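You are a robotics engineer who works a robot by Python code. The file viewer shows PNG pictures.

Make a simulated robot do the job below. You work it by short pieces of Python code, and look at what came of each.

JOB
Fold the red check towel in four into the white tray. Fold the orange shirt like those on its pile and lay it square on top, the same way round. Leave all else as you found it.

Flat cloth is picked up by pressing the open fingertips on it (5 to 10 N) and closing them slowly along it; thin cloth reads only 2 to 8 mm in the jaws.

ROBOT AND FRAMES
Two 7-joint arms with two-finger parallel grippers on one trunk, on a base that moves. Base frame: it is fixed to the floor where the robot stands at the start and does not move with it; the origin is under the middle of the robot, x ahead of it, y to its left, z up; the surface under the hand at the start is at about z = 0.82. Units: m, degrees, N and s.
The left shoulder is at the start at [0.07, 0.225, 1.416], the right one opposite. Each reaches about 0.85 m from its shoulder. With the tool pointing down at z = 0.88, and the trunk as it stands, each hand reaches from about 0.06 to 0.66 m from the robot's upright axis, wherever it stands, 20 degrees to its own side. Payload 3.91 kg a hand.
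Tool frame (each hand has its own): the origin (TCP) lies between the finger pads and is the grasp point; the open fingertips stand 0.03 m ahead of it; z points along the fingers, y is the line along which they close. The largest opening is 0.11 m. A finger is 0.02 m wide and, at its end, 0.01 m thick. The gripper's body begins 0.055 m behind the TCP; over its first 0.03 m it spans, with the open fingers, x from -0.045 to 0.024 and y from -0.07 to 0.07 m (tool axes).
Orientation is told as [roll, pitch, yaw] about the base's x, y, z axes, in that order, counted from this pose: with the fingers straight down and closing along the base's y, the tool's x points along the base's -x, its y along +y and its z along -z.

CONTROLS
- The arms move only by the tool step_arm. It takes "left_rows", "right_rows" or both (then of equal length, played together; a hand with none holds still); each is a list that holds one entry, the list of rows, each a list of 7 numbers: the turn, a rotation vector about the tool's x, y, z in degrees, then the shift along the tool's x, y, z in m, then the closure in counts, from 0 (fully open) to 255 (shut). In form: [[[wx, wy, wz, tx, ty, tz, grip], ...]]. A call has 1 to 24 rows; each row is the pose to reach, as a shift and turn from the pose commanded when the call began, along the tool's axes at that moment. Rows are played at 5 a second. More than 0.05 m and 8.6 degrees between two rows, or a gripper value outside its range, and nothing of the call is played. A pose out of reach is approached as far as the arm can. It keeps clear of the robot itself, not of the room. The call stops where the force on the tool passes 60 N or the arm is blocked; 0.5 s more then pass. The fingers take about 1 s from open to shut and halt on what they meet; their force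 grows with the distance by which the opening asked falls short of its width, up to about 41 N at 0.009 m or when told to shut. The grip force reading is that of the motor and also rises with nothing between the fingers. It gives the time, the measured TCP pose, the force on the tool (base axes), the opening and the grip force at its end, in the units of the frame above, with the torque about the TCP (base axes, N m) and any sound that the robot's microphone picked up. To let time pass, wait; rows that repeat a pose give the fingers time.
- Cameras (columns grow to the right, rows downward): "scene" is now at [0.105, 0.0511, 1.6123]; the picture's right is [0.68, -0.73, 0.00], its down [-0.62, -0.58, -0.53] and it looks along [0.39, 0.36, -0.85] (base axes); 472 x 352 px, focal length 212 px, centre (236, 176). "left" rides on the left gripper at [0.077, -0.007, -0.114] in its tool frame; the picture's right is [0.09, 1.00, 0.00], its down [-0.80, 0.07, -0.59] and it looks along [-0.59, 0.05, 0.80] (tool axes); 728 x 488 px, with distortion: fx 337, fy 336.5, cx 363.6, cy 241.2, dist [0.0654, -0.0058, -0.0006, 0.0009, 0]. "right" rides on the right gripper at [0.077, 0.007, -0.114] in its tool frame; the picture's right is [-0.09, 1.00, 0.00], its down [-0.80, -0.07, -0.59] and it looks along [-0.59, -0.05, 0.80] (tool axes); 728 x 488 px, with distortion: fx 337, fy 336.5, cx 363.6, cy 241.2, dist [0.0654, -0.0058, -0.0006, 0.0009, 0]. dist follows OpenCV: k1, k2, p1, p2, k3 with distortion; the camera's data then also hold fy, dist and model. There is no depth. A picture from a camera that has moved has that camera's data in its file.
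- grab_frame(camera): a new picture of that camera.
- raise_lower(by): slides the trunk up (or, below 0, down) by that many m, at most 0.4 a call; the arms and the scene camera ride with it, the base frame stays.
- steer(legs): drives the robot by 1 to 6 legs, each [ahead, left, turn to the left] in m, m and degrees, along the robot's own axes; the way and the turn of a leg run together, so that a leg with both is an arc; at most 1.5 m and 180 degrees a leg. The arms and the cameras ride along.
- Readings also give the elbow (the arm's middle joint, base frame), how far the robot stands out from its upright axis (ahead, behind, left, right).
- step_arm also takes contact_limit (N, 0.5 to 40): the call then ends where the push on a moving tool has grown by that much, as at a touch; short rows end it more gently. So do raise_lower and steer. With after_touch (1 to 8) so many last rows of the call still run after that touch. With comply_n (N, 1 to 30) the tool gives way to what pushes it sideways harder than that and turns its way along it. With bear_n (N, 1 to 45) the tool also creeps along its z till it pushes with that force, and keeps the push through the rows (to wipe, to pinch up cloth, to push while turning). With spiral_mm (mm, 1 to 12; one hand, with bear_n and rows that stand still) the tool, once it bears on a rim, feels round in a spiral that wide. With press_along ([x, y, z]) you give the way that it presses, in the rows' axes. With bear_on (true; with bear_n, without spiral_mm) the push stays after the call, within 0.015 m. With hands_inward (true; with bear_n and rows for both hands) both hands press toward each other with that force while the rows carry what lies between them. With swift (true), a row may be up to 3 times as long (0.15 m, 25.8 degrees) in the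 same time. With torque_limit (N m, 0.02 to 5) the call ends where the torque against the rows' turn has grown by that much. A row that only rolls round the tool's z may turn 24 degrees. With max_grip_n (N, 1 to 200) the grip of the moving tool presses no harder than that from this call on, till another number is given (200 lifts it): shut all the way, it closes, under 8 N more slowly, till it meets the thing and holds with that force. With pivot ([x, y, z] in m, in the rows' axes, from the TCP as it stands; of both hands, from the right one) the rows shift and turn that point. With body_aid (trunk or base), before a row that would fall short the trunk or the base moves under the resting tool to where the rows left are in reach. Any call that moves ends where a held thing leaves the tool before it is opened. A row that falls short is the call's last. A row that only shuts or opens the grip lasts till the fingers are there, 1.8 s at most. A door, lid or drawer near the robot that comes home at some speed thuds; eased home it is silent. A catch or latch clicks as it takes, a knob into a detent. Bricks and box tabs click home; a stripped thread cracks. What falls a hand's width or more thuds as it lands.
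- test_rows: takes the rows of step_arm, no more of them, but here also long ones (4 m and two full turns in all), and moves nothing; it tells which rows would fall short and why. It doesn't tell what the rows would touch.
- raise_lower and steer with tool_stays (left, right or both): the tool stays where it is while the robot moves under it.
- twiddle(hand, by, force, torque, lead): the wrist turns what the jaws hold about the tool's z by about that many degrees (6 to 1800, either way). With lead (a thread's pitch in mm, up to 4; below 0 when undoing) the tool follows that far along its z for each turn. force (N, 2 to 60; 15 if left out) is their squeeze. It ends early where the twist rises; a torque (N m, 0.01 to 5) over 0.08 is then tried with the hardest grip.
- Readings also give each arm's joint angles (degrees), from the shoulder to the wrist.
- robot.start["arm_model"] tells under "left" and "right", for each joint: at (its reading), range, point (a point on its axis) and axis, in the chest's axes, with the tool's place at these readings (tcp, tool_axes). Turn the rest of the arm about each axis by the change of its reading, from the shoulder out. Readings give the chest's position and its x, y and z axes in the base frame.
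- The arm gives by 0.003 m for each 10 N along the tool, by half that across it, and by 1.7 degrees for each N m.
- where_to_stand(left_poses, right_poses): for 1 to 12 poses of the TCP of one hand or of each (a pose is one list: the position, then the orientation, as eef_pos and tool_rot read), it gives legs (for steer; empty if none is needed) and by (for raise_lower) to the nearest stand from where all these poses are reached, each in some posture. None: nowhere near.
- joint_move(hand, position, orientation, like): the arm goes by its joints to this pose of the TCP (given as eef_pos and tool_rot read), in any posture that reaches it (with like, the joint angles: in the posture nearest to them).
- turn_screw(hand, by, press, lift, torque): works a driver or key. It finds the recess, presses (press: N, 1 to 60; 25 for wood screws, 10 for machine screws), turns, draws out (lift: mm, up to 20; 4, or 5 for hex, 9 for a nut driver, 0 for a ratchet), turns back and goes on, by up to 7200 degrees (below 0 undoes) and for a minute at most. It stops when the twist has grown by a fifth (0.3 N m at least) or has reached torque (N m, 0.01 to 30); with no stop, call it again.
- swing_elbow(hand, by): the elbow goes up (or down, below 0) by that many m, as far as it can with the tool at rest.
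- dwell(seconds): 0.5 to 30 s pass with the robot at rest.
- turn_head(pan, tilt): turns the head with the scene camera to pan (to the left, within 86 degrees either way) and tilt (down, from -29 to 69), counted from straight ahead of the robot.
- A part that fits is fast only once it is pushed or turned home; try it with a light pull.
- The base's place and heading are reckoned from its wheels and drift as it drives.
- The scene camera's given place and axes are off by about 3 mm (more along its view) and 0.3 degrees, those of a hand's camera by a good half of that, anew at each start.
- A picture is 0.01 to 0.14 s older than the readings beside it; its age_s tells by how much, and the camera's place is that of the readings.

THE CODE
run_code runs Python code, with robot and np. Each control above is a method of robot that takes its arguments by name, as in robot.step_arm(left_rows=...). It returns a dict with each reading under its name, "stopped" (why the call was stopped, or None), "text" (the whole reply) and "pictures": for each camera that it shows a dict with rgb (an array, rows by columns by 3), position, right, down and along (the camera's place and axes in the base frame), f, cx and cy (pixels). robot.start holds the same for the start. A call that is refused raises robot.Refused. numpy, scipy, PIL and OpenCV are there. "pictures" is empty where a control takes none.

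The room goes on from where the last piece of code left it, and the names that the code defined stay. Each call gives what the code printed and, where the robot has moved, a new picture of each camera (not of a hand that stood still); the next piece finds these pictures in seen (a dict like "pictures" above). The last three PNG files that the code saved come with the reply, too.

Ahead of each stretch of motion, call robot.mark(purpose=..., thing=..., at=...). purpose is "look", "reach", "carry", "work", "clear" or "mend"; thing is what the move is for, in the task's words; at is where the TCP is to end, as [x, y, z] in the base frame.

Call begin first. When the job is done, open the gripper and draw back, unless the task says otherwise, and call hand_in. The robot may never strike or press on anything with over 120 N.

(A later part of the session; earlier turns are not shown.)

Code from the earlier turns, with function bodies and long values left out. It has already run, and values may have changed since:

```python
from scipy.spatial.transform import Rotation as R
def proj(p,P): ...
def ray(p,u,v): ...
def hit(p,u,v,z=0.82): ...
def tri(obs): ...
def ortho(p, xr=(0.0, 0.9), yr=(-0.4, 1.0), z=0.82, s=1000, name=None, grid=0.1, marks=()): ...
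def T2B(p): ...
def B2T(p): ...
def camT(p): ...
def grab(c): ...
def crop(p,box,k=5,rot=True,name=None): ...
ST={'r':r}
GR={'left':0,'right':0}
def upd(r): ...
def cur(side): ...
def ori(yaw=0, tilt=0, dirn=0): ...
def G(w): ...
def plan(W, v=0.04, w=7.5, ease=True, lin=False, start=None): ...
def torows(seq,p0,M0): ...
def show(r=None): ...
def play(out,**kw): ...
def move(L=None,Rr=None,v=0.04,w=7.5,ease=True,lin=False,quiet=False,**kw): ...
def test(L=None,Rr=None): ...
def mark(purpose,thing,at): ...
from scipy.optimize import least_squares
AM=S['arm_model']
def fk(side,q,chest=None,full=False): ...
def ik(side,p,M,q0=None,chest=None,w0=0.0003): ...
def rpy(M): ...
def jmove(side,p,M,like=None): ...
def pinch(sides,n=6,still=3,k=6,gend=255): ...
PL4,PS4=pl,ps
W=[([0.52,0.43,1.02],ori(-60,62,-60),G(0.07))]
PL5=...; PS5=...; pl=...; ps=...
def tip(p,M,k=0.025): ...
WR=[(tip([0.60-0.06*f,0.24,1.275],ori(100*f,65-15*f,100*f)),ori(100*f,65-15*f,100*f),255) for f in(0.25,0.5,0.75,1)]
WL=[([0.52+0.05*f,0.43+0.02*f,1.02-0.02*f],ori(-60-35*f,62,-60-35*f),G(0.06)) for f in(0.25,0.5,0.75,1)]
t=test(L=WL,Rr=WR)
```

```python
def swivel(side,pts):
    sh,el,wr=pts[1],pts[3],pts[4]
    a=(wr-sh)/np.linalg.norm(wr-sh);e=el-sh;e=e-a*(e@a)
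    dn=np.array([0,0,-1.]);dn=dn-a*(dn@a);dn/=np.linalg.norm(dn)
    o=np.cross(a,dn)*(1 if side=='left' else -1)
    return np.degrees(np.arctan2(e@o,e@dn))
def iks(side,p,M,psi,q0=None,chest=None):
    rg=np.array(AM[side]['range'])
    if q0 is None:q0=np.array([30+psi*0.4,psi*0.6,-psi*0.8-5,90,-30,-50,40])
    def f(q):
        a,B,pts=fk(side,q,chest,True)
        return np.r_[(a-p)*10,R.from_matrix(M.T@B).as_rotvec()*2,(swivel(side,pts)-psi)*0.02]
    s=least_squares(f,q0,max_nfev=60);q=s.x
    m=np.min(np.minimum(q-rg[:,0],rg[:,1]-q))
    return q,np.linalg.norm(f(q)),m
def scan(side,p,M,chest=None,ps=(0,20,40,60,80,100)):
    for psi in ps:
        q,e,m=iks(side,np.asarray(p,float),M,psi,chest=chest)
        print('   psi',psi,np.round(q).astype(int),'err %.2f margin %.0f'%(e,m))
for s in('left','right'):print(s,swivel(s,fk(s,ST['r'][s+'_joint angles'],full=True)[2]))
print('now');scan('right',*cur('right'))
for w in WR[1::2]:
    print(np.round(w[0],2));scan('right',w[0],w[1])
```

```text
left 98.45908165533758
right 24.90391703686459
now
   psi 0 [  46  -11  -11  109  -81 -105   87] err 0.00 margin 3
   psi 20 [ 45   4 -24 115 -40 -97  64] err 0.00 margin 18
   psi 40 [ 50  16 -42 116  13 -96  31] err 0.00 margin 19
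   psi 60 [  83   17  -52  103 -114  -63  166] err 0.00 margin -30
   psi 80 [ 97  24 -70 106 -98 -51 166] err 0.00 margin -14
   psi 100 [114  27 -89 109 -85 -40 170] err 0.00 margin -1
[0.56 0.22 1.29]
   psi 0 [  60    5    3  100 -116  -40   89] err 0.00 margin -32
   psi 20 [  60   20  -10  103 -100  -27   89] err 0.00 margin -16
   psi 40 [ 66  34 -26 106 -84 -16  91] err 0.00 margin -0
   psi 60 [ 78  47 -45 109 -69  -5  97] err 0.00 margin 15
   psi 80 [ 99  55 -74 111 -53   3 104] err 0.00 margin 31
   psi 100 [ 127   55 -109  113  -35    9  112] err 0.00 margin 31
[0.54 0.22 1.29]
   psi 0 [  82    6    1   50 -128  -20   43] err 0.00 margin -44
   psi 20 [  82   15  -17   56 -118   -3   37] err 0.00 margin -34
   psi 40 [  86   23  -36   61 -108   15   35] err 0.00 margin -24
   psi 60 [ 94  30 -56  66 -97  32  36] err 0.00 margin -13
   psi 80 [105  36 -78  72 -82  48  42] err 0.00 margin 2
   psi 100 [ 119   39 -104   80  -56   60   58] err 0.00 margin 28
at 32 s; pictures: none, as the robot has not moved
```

```python
q0=np.array(ST['r']['right_joint angles'])
M1=ori(100,55,100);p1=tip([0.55,0.24,1.275],M1)
for psi in(85,95):
    q1,e,m=iks('right',p1,M1,psi);print(psi,np.round(q1),m)
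    for f in np.linspace(0,1,9):
        p,M,pts=fk('right',q0+(q1-q0)*f,full=True)
        print('  ',np.round(p+0.025*M[:,2],3),'z',np.round(M[:,2],2),'x',np.round(M[:,0],2),'elbow',np.round(pts[3],2))
fs=np.linspace(0,1,17)[1:]
t=test(Rr=[(tip([0.60-0.05*f,0.24,1.275],ori(100*f,65+40*f-50*f*f,100*f)),ori(100*f,65+40*f-50*f*f,100*f),255) for f in fs])
```

```text
85 [106.  38. -85.  73. -72.  55.  45.] 11.738219707737741
   [0.6   0.235 1.277] z [ 0.9  -0.   -0.43] x [-0.43 -0.   -0.9 ] elbow [0.3  0.04 1.1 ]
   [0.623 0.308 1.308] z [ 0.94  0.22 -0.26] x [-0.21 -0.24 -0.95] elbow [0.32 0.02 1.13]
   [0.627 0.37  1.311] z [ 0.87  0.45 -0.2 ] x [ 0.01 -0.43 -0.9 ] elbow [0.33 0.   1.16]
   [0.622 0.408 1.291] z [ 0.73  0.63 -0.26] x [ 0.18 -0.54 -0.82] elbow [ 0.35 -0.01  1.2 ]
   [0.613 0.416 1.259] z [ 0.56  0.74 -0.38] x [ 0.29 -0.61 -0.74] elbow [ 0.35 -0.03  1.24]
   [0.602 0.393 1.232] z [ 0.37  0.77 -0.52] x [ 0.33 -0.63 -0.7 ] elbow [ 0.35 -0.05  1.27]
   [0.588 0.349 1.221] z [ 0.18  0.77 -0.62] x [ 0.31 -0.64 -0.7 ] elbow [ 0.34 -0.07  1.31]
   [0.57  0.295 1.235] z [ 0.    0.77 -0.64] x [ 0.23 -0.62 -0.75] elbow [ 0.33 -0.08  1.34]
   [0.55  0.24  1.275] z [-0.14  0.81 -0.57] x [ 0.1  -0.56 -0.82] elbow [ 0.31 -0.1   1.37]
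95 [113.  40. -98.  77. -57.  60.  55.] 26.615220604785186
   [0.6   0.235 1.277] z [ 0.9  -0.   -0.43] x [-0.43 -0.   -0.9 ] elbow [0.3  0.04 1.1 ]
   [0.617 0.317 1.315] z [ 0.94  0.24 -0.24] x [-0.19 -0.22 -0.96] elbow [0.32 0.02 1.13]
   [0.615 0.387 1.322] z [ 0.86  0.48 -0.16] x [ 0.04 -0.37 -0.93] elbow [0.34 0.   1.17]
   [0.605 0.431 1.303] z [ 0.71  0.67 -0.2 ] x [ 0.21 -0.47 -0.86] elbow [ 0.35 -0.02  1.21]
   [0.596 0.44  1.27 ] z [ 0.53  0.78 -0.33] x [ 0.31 -0.54 -0.79] elbow [ 0.35 -0.04  1.25]
   [0.588 0.416 1.24 ] z [ 0.35  0.81 -0.47] x [ 0.34 -0.57 -0.74] elbow [ 0.35 -0.05  1.29]
   [0.58  0.368 1.227] z [ 0.17  0.8  -0.58] x [ 0.31 -0.6  -0.74] elbow [ 0.34 -0.07  1.33]
   [0.568 0.306 1.238] z [-0.    0.79 -0.62] x [ 0.23 -0.6  -0.77] elbow [ 0.32 -0.09  1.36]
   [0.55  0.24  1.275] z [-0.14  0.81 -0.57] x [ 0.1  -0.56 -0.82] elbow [ 0.3  -0.11  1.39]
every row is in reach
at 32 s; pictures: scene
```

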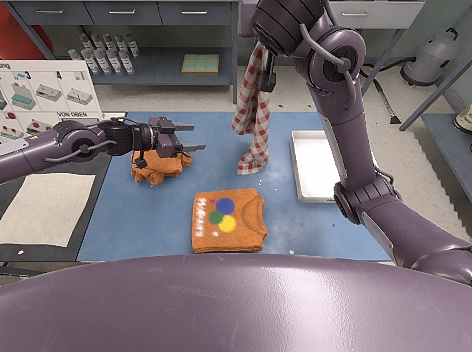

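```python
mark('work','red check towel',[0.55,0.22,1.38])
upd(robot.raise_lower(by=0.09))
fs=np.linspace(0,1,9)[1:]
WR=[(tip([0.60-0.05*f,0.24,1.365],ori(100*f,65+40*f-50*f*f,100*f)),ori(100*f,65+40*f-50*f*f,100*f),255) for f in fs]
WL=[([0.52+0.05*f,0.43+0.0*f,1.11-0.02*f],ori(-60-35*f,62,-60-35*f),G(0.07)) for f in fs]
t=test(L=WL,Rr=WR)
if 'every row' in t['text']:
    move(L=WL,Rr=WR,w=6)
    upd(robot.dwell(seconds=1.5))
    pl=grab('left');ps=grab('scene');PL6,PS6=pl,ps
    crop(pl,(200,0,540,290),4,name='a.png')
    crop(ps,(200,60,300,190),9,rot=False,name='b.png')
```

```text
right hand would fall short: row 2, 3, 4, 5, 6, 7, 8 (row 2: the arm would meet the robot's body; short by 0.004 m and 6.0 degrees; another posture of the arm reaches the last pose; with body_aid the robot looks for a place from which the rows are in reach)
at 34 s; pictures: scene, right, left
```

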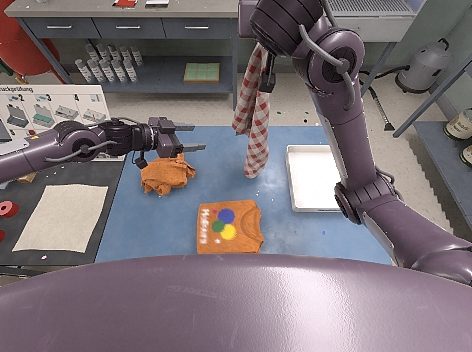

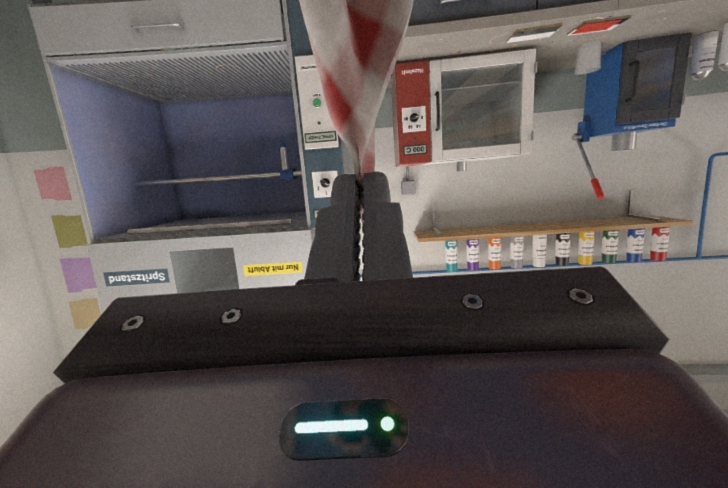

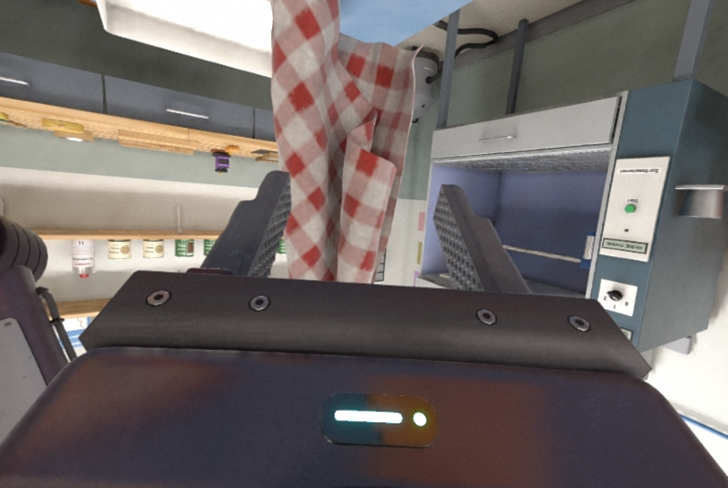

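```python
def testplan(out):
    N=len(next(iter(out.values())))
    idx=list(range(N)) if N<=24 else list(np.round(np.linspace(0,N-1,24)).astype(int))
    a={s+'_rows':[torows([q[i] for i in idx],*cur(s))] for s,q in out.items()}
    t=robot.test_rows(**a);print(N,'rows:',t['text']);return 'every row' in t['text']
def go(L=None,Rr=None,v=0.04,w=7.5,ease=True,lin=False,**kw):
    W={}
    if L:W['left']=L
    if Rr:W['right']=Rr
    out=plan(W,v,w,ease,lin)
    if not testplan(out):return False
    r=play(out,**kw);show(r);return not r['stopped']
ok=go(L=WL,Rr=WR,w=6)
if ok:
    upd(robot.dwell(seconds=1.5))
    pl=grab('left');ps=grab('scene');PL6,PS6=pl,ps
    crop(pl,(200,0,540,290),4,name='a.png')
    crop(ps,(200,60,300,190),9,rot=False,name='b.png')
```

```text
19 rows: right hand would fall short: row 5, 6, 7, 8, 9, 10, 11, 12, 13, 14, 15, 16, 17, 18, 19 (row 5: the arm would meet the robot's body; short by 0.003 m and 6.0 degrees; another posture of the arm reaches the last pose; with body_aid the robot looks for a place from which the rows are in reach)
at 36 s; pictures: scene
```

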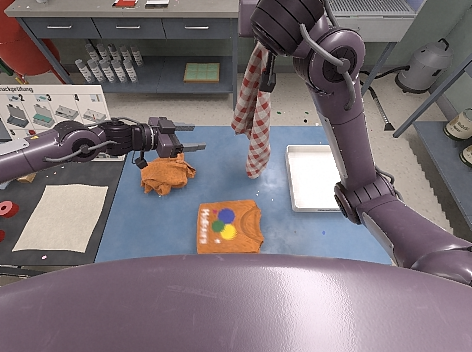

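```python
show(upd(robot.dwell(seconds=0.5)))
def rotpath(amp,dd,l1=0.24):
    WR=[]
    for f in fs:
        tl=65+amp*np.sin(np.pi*f**0.6)-10*f*f
        M=ori(100*f**1.3,tl,100*f**1.3)
        WR.append((tip([0.60+dd*np.sin(np.pi*f)-0.05*f,0.24+(l1-0.24)*f,1.365],M),M,255))
    return WR
for amp in(10,20,30):
    for dd in(0,0.04):
        print(amp,dd,end=' ');testplan(plan({'right':rotpath(amp,dd)},w=6))
```

```text
left [0.5198 0.4302 1.11  ] z [ 0.44 -0.76 -0.48] y [0.87 0.49 0.  ] F [ 1.6 -2.7 -0.9] gap 0.0699 gf 0.0 q [70, 69, -95, 111, -14, 11, 66]
right [0.5817 0.2396 1.376 ] z [ 0.9  -0.   -0.43] y [ 0.    1.   -0.01] F [ 0.2 -0.1 -2.4] gap 0.0022 gf 41.3 q [45, 8, -28, 117, -24, -96, 54]
t 36.0 chest z 1.3858 stopped None []
10 0 20 rows: every row is in reach
10 0.04 20 rows: every row is in reach
20 0 21 rows: every row is in reach
20 0.04 21 rows: every row is in reach
30 0 24 rows: every row is in reach
30 0.04 24 rows: every row is in reach
at 37 s; pictures: scene
```

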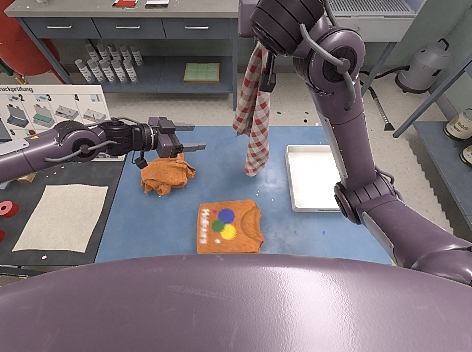

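```python
ok=go(L=WL,Rr=rotpath(18,0.0),w=6)
if ok:
    upd(robot.dwell(seconds=1.5))
    pl=grab('left');ps=grab('scene');PL6,PS6=pl,ps
    crop(pl,(200,0,540,290),4,name='a.png')
    crop(ps,(200,60,300,190),9,rot=False,name='b.png')
```

```text
21 rows: every row is in reach
left [0.5705 0.4296 1.0899] z [-0.08 -0.88 -0.46] y [ 1.   -0.09  0.  ] F [ 0.3 -0.6 -1.5] gap 0.0699 gf 0.1 q [82, 44, -106, 71, -31, 56, 43]
right [0.5534 0.2195 1.3801] z [-0.13  0.81 -0.57] y [-0.99 -0.17 -0.01] F [ 1.8 -1.2 -0.9] gap 0.0022 gf 40.4 q [99, 37, -70, 71, -83, 46, 40]
t 41.3 chest z 1.3853 stopped None ["left joints allow a turn about the tool's z of: [260.0, -160.0]", "right joints allow a turn about the tool's z of: [130.0, -280.0]"]
at 43 s; pictures: scene, right, left, a.png, b.png
```

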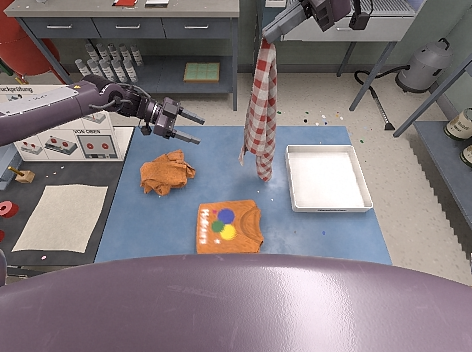

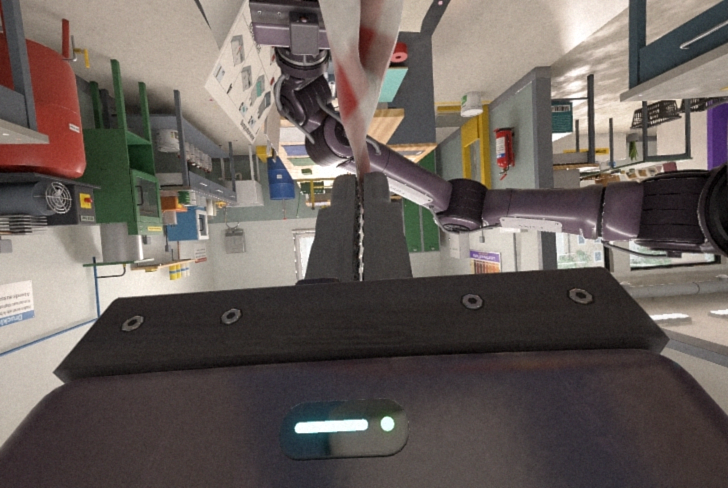

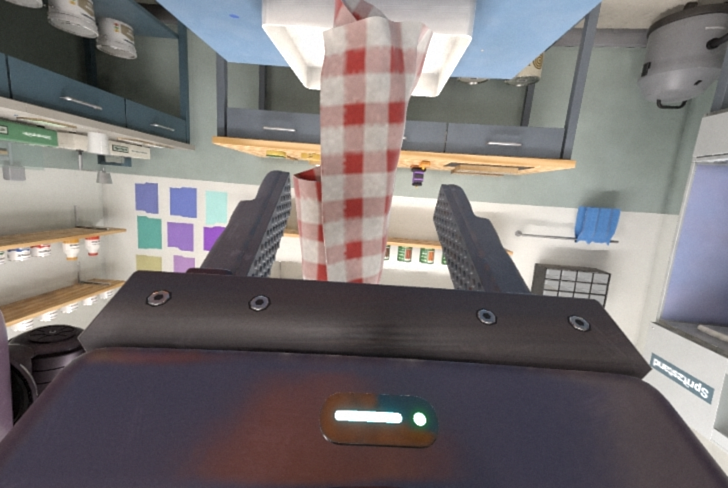

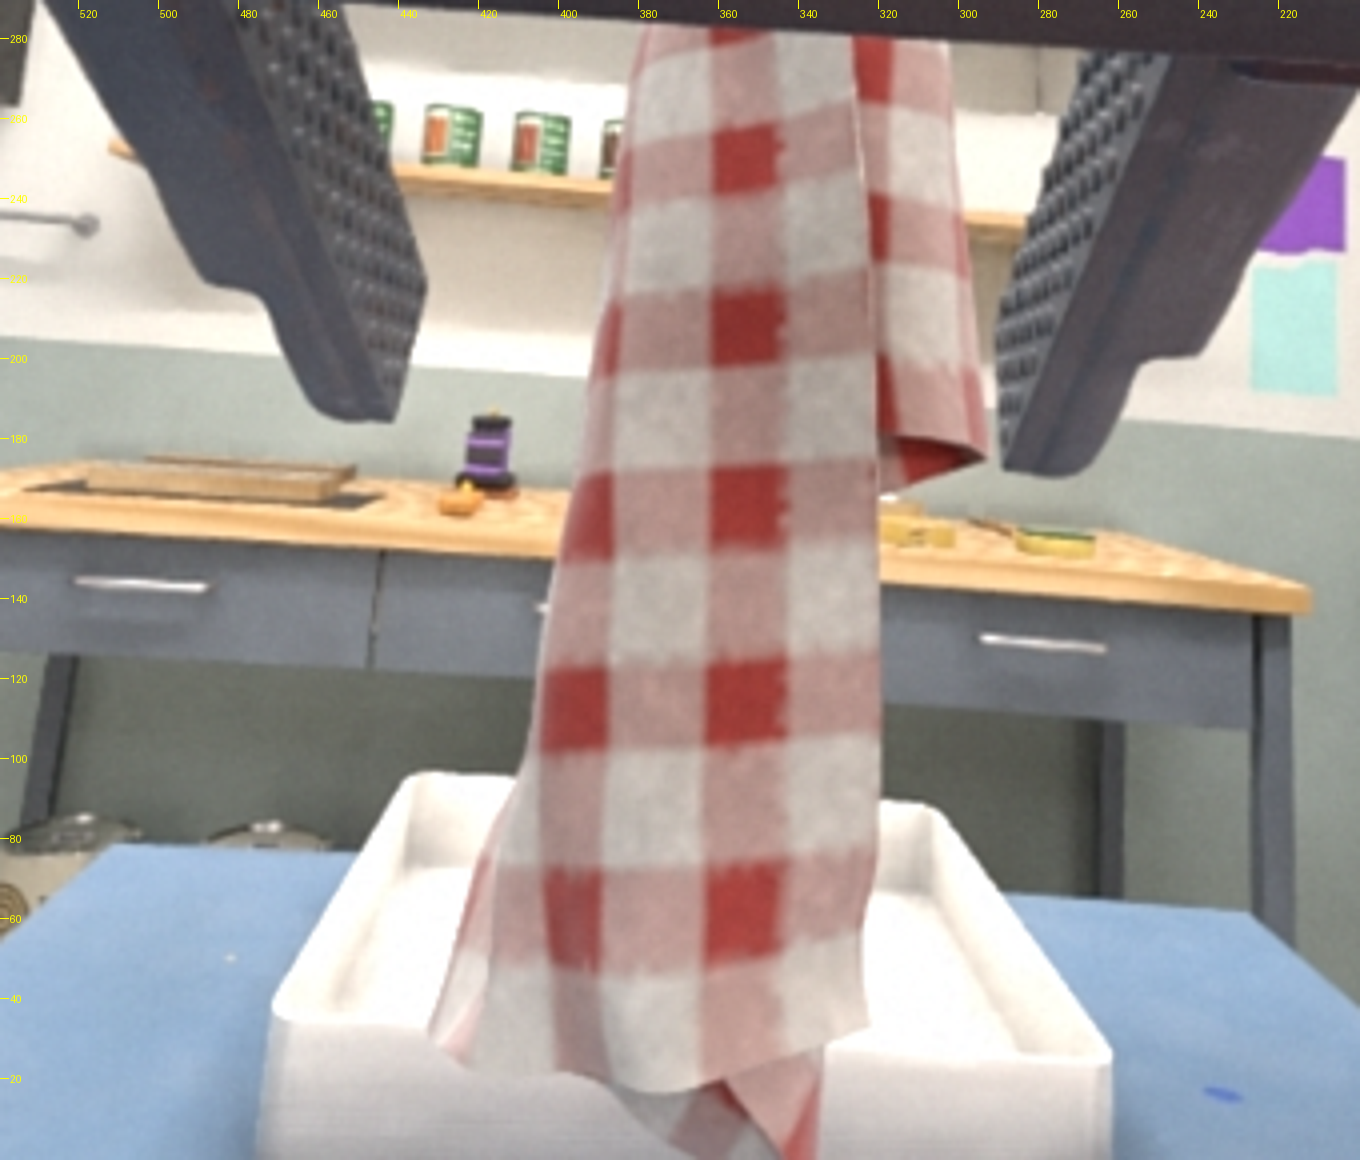

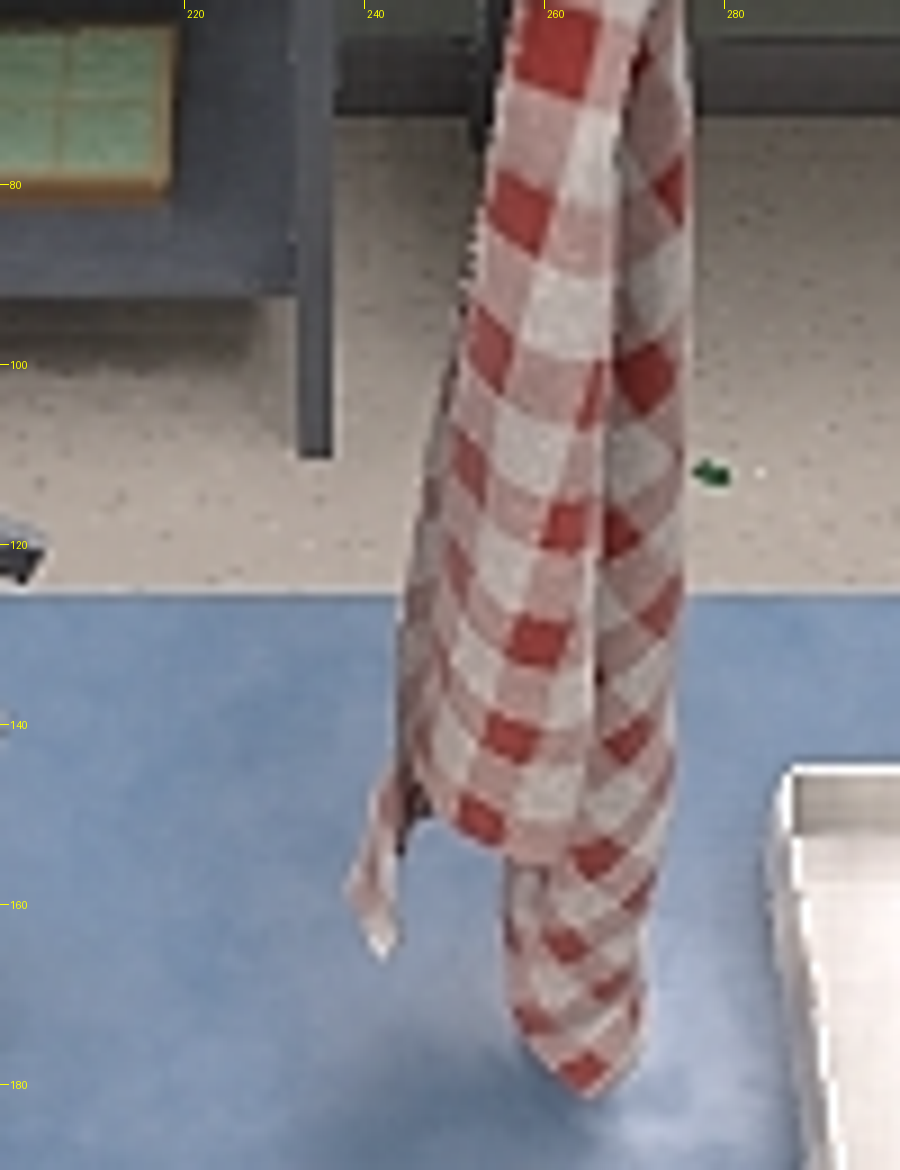

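```python
print('white',tri([(PL6,322,32.5),(PS6,242,166)]))
print('curl',tri([(PL6,293,175),(PS6,249,149)]))
print('bottom',hit(PS6,265,181,0.84))
p,M=cur('right');print('grip',p+0.028*M[:,2])
pl=grab('left');ps=grab('scene')
crop(pl,(270,130,380,290),7,name='a.png')
print(np.abs(pl['rgb'].astype(int)-PL6['rgb']).mean())
crop(ps,(225,20,300,190),7,rot=False,name='b.png')
```

```text
white (array([0.52076631, 0.27621437, 0.95692001]), [array([-0.5, -0.5]), array([ 0. , -0.1])])
curl (array([0.50208591, 0.25976841, 1.07017896]), [array([4.5, 3.8]), array([-0.4,  1.7])])
bottom [0.52467358 0.1824342  0.84      ]
grip [0.55019788 0.24160035 1.36346173]
7.194994895814568
at 43 s; pictures: a.png, b.png
```

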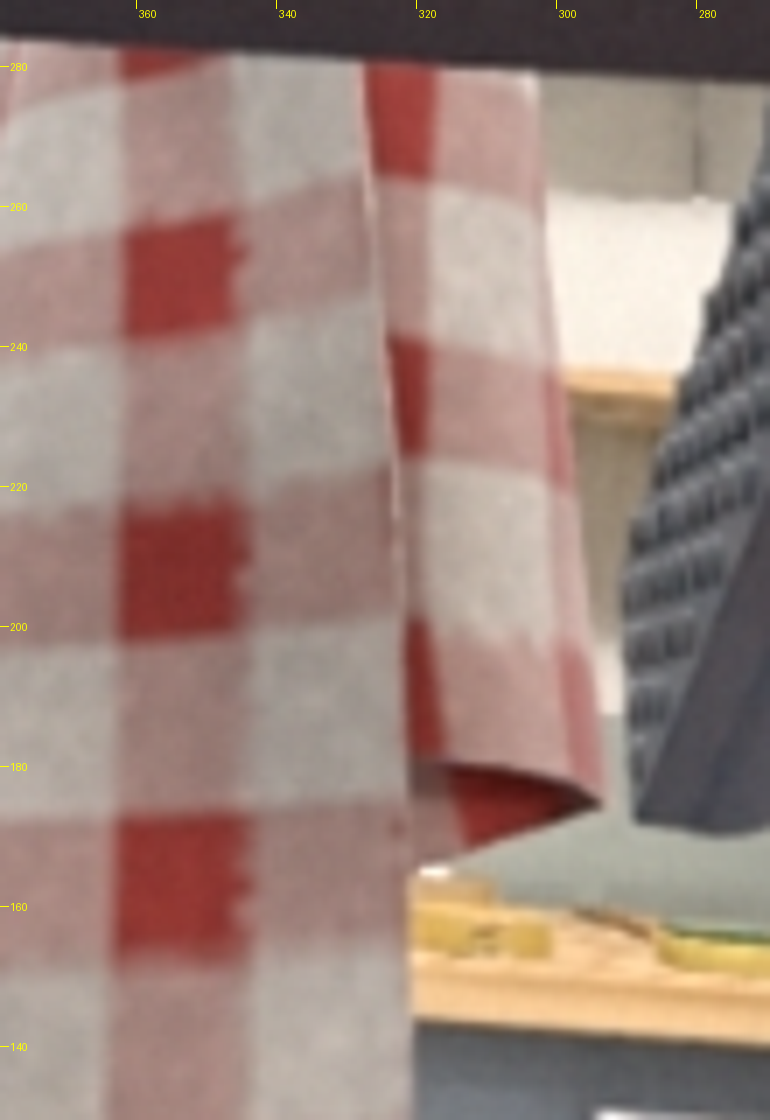

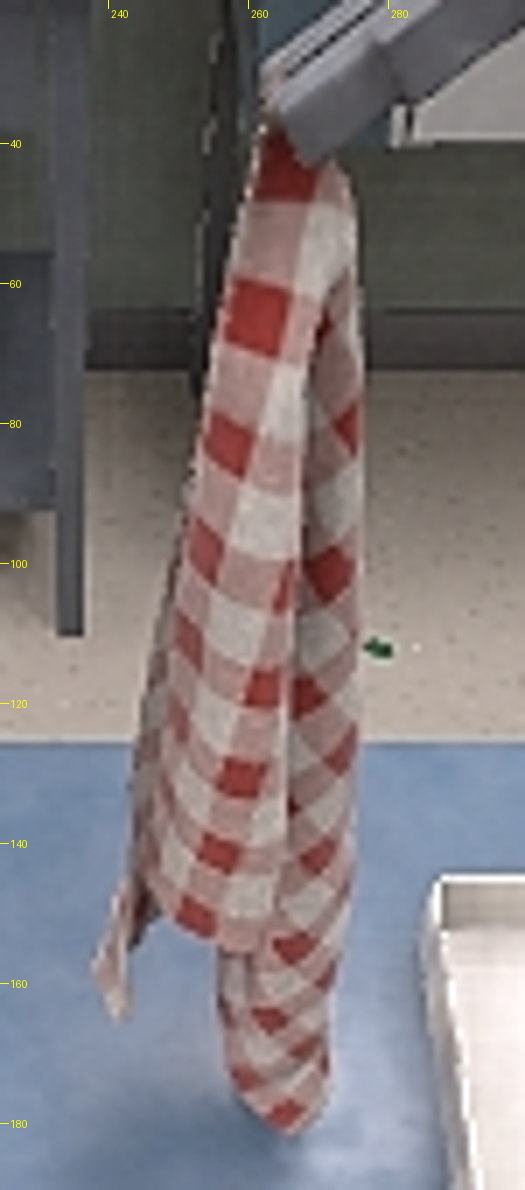

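```python
print('2in',tri([(PL6,365,17.5),(PS6,238,158)]))
Mg=ori(-20,68,-20);C=np.array([0.521,0.277,0.957])
pre=C+[0,0.008,0.016]-0.075*Mg[:,2]
mark('reach','red check towel',pre)
ok=go(L=[([0.49,0.40,1.04],ori(-57,65,-57),G(0.065)),(pre,Mg,G(0.06))],w=6.5)
if ok:
    pl=grab('left');ps=grab('scene');PL7,PS7=pl,ps
    crop(pl,(200,0,540,290),4,name='a.png')
    crop(ps,(200,90,300,200),9,rot=False,name='b.png')
    print(proj(pl,C))
```

```text
2in (array([0.55590355, 0.29051328, 0.9520958 ]), [array([1. , 1.1]), array([-0.1,  0.3])])
14 rows: every row is in reach
left [0.4556 0.3074 1.0006] z [ 0.87 -0.31 -0.38] y [0.34 0.94 0.01] F [ 2.3 -1.  -1.8] gap 0.0607 gf 0.0 q [34, 35, -99, 108, 54, -39, 36]
right [0.5534 0.2179 1.3795] z [-0.13  0.81 -0.57] y [-0.99 -0.17 -0.01] F [ 2.1 -0.4 -1.2] gap 0.0022 gf 41.0 q [99, 37, -71, 71, -83, 46, 40]
t 46.6 chest z 1.3854 stopped None ["left joints allow a turn about the tool's z of: [240.0, -190.0]"]
[354.14181257 126.27099836]
at 47 s; pictures: scene, left, a.png, b.png
```

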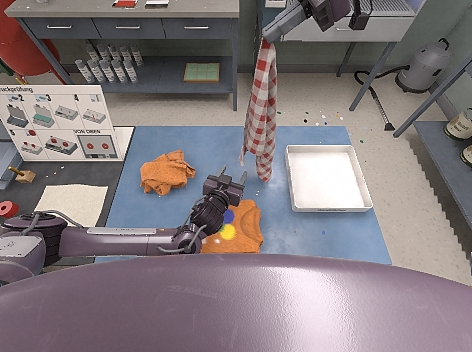

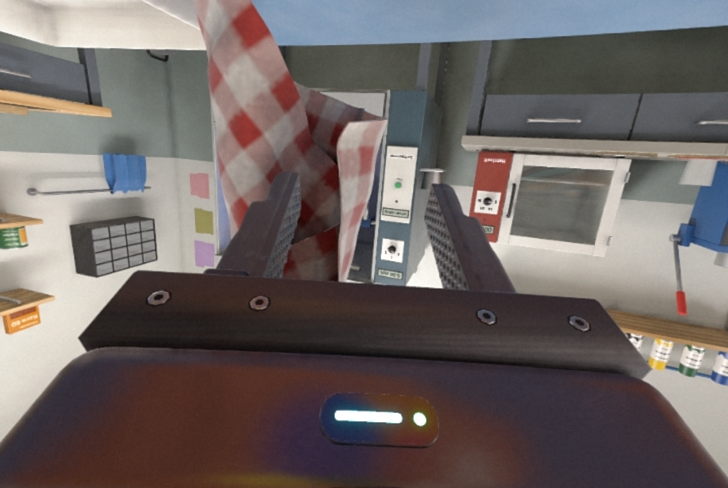

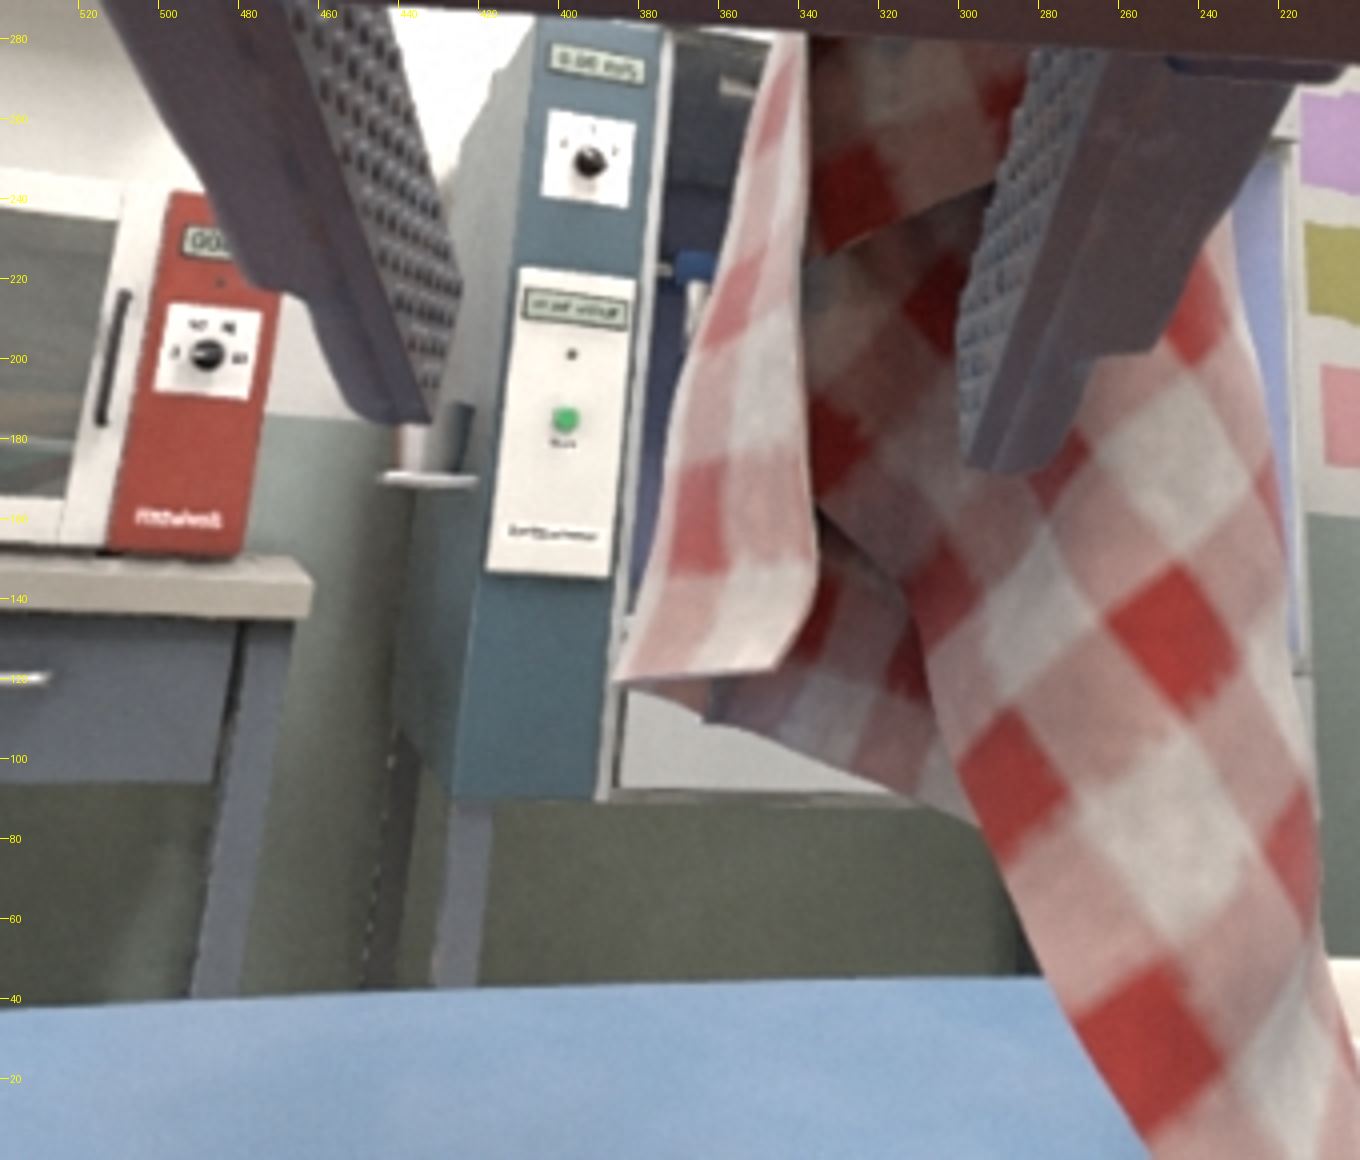

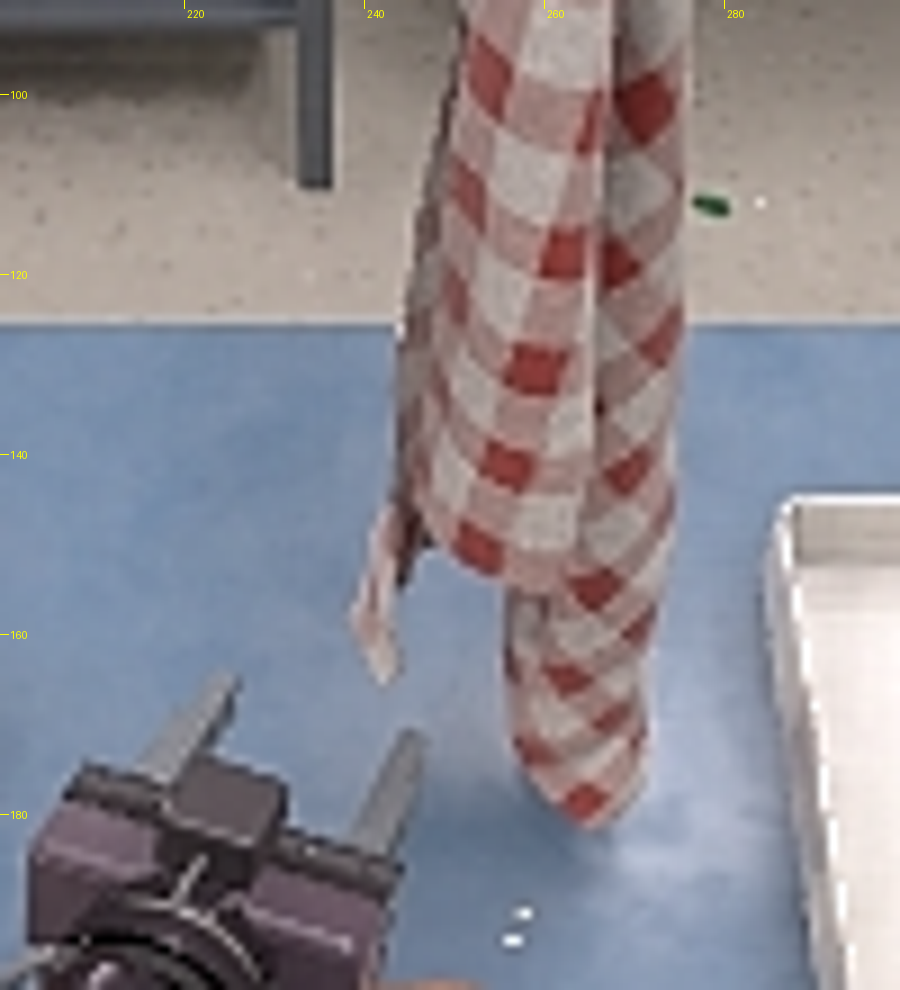

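```python
C,res=tri([(PL7,346,122.5),(PS7,242.3,165.7),(PL6,322,32.5)]);print(C,res)
Gp=C+np.array([0.012*np.cos(np.radians(-20)),0.012*np.sin(np.radians(-20)),0])+[0,0.006,0.012]
tcp=Gp-0.019*Mg[:,2]
mark('reach','red check towel',tcp)
move(L=[(tcp,Mg,G(0.05))],v=0.02)
r=upd(robot.step_arm(left_rows=[[[0,0,0,0,0,0,g] for g in(180,220,255,255)]]));GR['left']=255;show()
pl=grab('left');crop(pl,(260,60,480,290),4,name='a.png')
```

```text
[0.5207074  0.27348912 0.95585977] [array([2.4, 1.3]), array([0.4, 0.2]), array([ 0.1, -0.4])]
left [0.5158 0.2837 0.9754] z [ 0.87 -0.32 -0.38] y [ 0.35  0.94 -0.  ] F [ 0.8  0.  -0.4] gap 0.0507 gf 0.0 q [36, 29, -94, 94, 41, -37, 46]
right [0.5539 0.2178 1.3793] z [-0.13  0.81 -0.57] y [-0.99 -0.17 -0.01] F [ 1.8 -0.5 -1. ] gap 0.0022 gf 41.1 q [99, 37, -71, 71, -83, 46, 40]
t 49.1 chest z 1.3856 stopped None ["left joints allow a turn about the tool's z of: [270.0, -180.0]"]
left [0.5151 0.2838 0.9758] z [ 0.87 -0.32 -0.37] y [0.35 0.94 0.  ] F [ 1.2  0.2 -1.2] gap 0.0019 gf 41.2 q [36, 29, -94, 94, 42, -37, 46]
right [0.5538 0.2178 1.3793] z [-0.13  0.81 -0.57] y [-0.99 -0.17 -0.01] F [ 1.7 -0.3 -1.1] gap 0.0022 gf 41.1 q [99, 37, -71, 71, -83, 46, 40]
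t 51.5 chest z 1.3856 stopped None ["left joints allow a turn about the tool's z of: [270.0, -180.0]"]
at 52 s; pictures: scene, left, a.png
```

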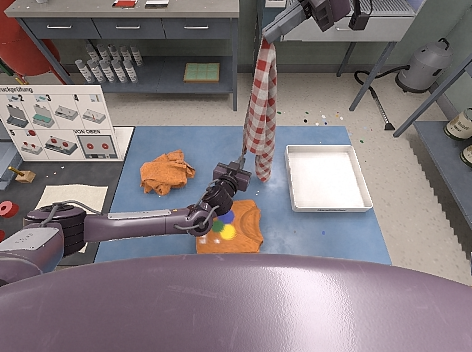

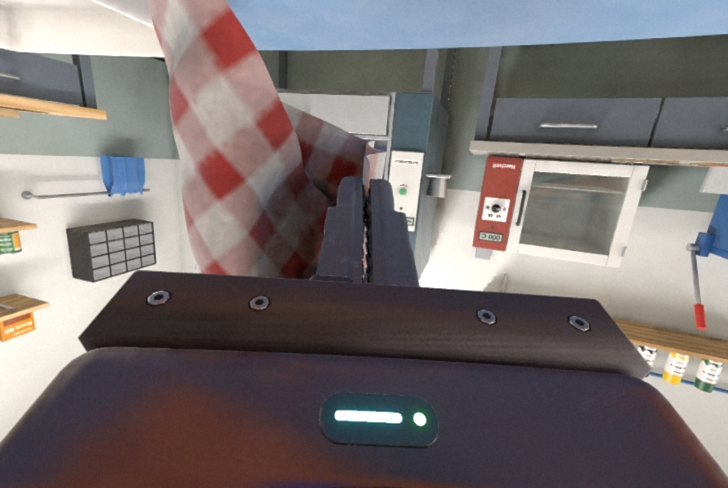

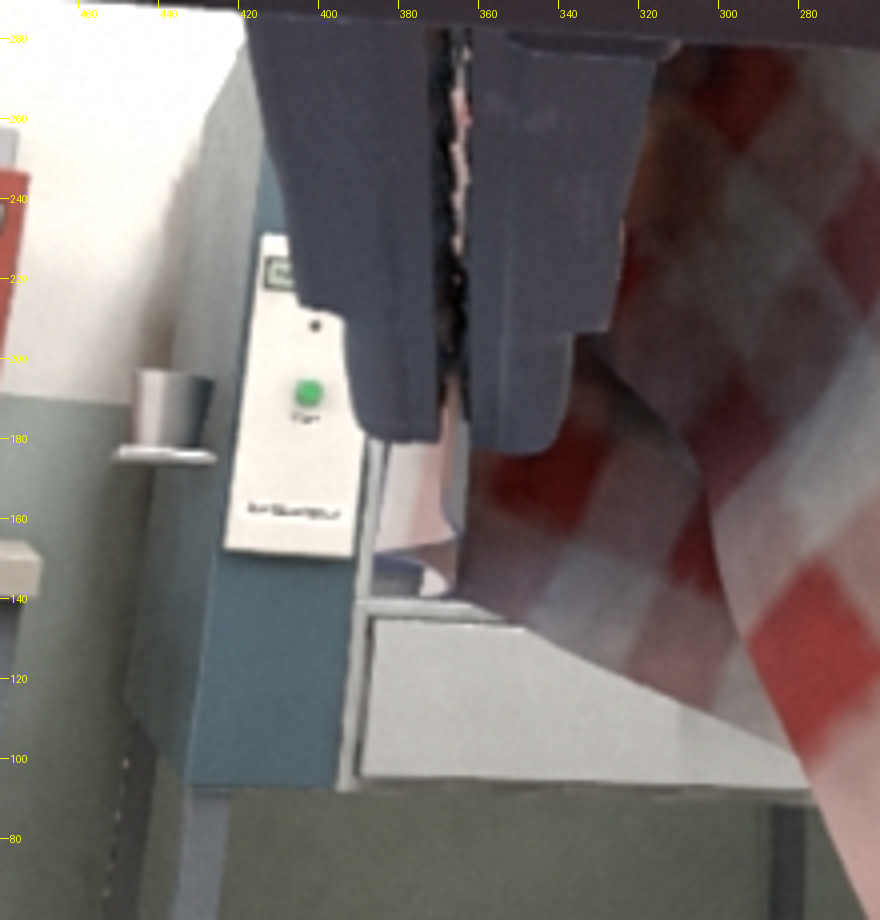

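```python
def wp(p,M,g=255,k=0.02): return (tip(p,M,k),M,g)
WL=[wp([0.535,0.39,1.05],ori(-42,62,-15)),wp([0.53,0.48,1.15],ori(-68,58,-10)),wp([0.51,0.513,1.19],ori(-90,55,-10))]
WR=[wp([0.545,0.20,1.37],ori(108,54,100)),wp([0.53,0.155,1.33],ori(125,50,97)),wp([0.51,0.125,1.19],ori(150,42,90))]
mark('work','red check towel',WL[-1][0])
ok=go(L=WL,Rr=WR,v=0.025,w=6)
if ok:
    ps=grab('scene');crop(ps,(120,40,350,230),5,rot=False,name='a.png')
```

```text
19 rows: every row is in reach
left [0.4932 0.5161 1.2004] z [ 0.81 -0.14 -0.58] y [0.59 0.08 0.8 ] F [ 3.9  0.  -1.8] gap 0.0019 gf 40.7 q [68, 81, -73, 137, -41, -40, 35]
right [0.5091 0.1126 1.2046] z [-0.01  0.67 -0.74] y [-0.5  -0.65 -0.58] F [1.  1.  1.4] gap 0.0022 gf 40.6 q [105, 62, -105, 99, -57, 39, -11]
t 55.9 chest z 1.3854 stopped None ["left joints allow a turn about the tool's z of: [200.0, -140.0]", "right joints allow a turn about the tool's z of: [190.0, -170.0]"]
at 56 s; pictures: scene, right, left, a.png
```

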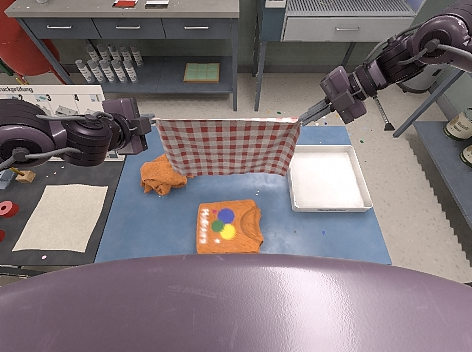

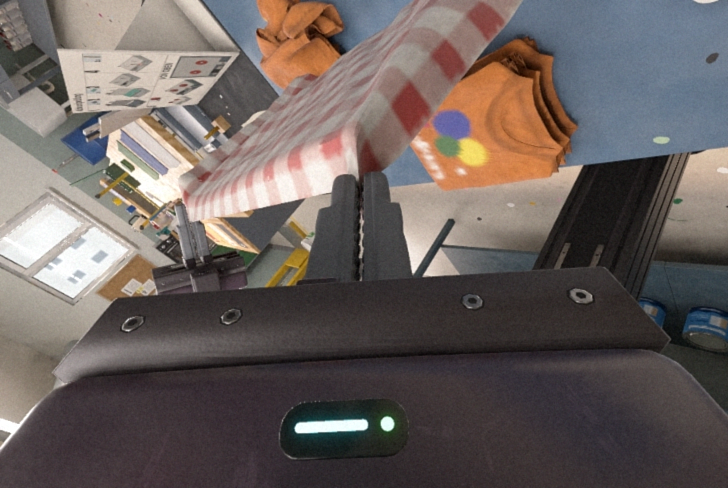

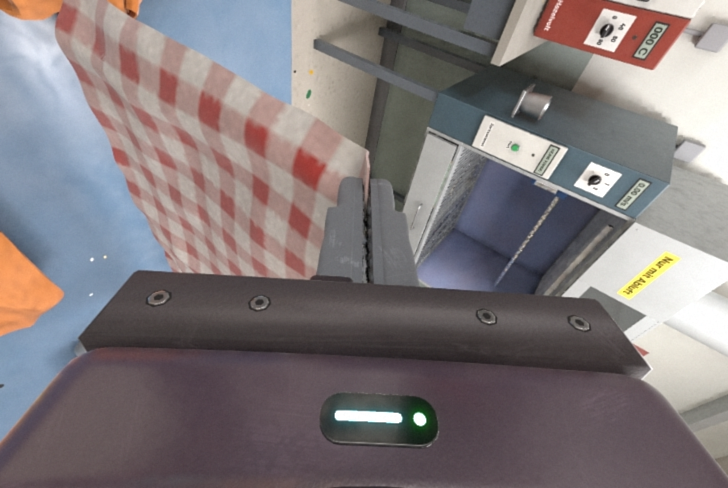

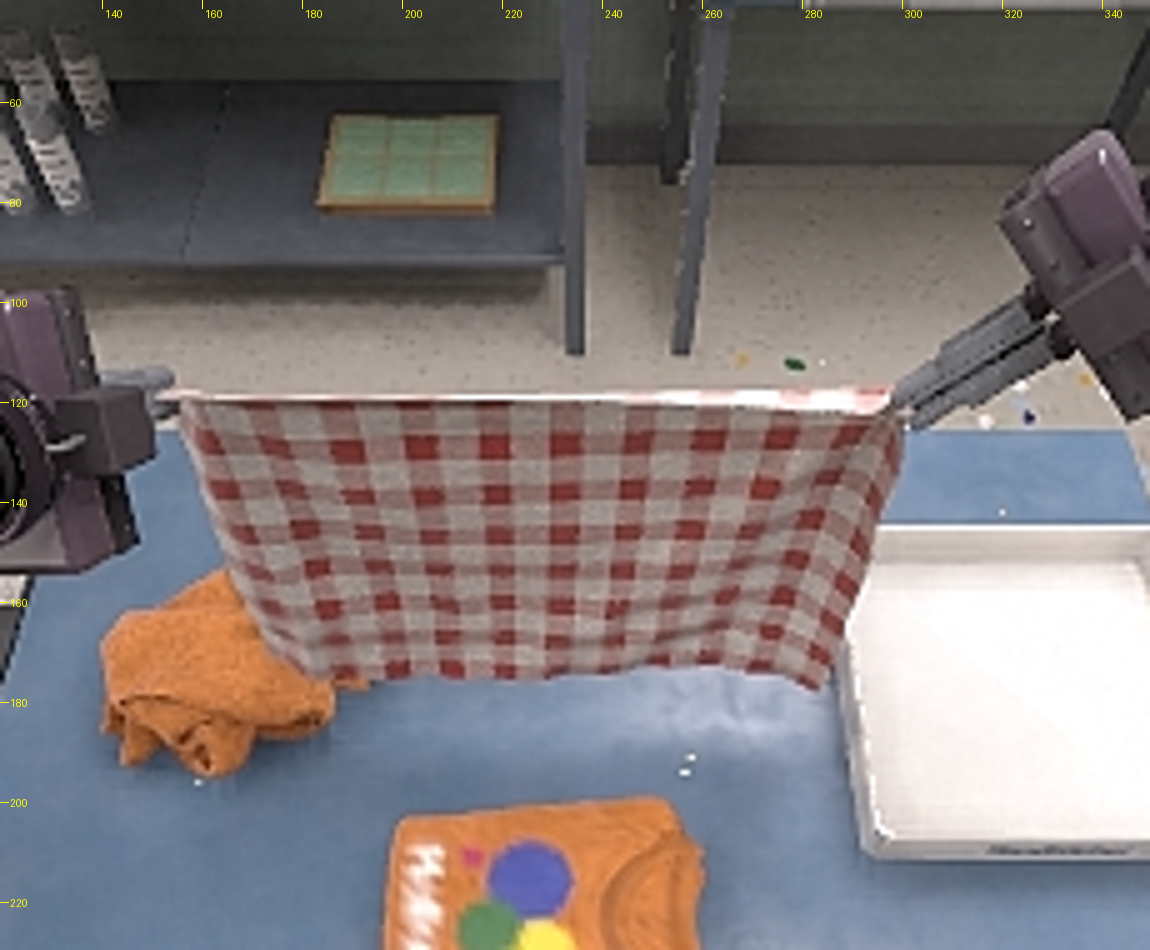

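```python
pr=grab('right');pl=grab('left');PR8,PL8,PS8=pr,pl,ps
print('left bottom',tri([(ps,183,175.5),(pl,56,38)]), 'right bottom',hit(ps,283,177,0.90))
for u,v in((400,187),(700,152),(535,268),(650,268),(580,167),(688,155)): print(u,v,hit(pr,u,v,0.821))
ortho(pr,xr=(0.15,0.5),yr=(0.12,0.52),s=3000,z=0.88,name='a.png',grid=0.05)
crop(pr,(400,25,600,200),6,name='b.png')
```

```text
left bottom (array([0.51099758, 0.4915321 , 0.9041199 ]), [array([ 0., -0.]), array([-0.2, -0.1])]) right bottom [0.50828508 0.12399093 0.9       ]
400 187 [0.21372753 0.59354145 0.821     ]
700 152 [0.21635698 0.09867891 0.821     ]
535 268 [-0.05405509  0.36815295  0.821     ]
650 268 [-0.01475034  0.1728139   0.821     ]
580 167 [0.21464098 0.21742952 0.821     ]
688 155 [0.2140065  0.10836442 0.821     ]
at 57 s; pictures: a.png, b.png
```

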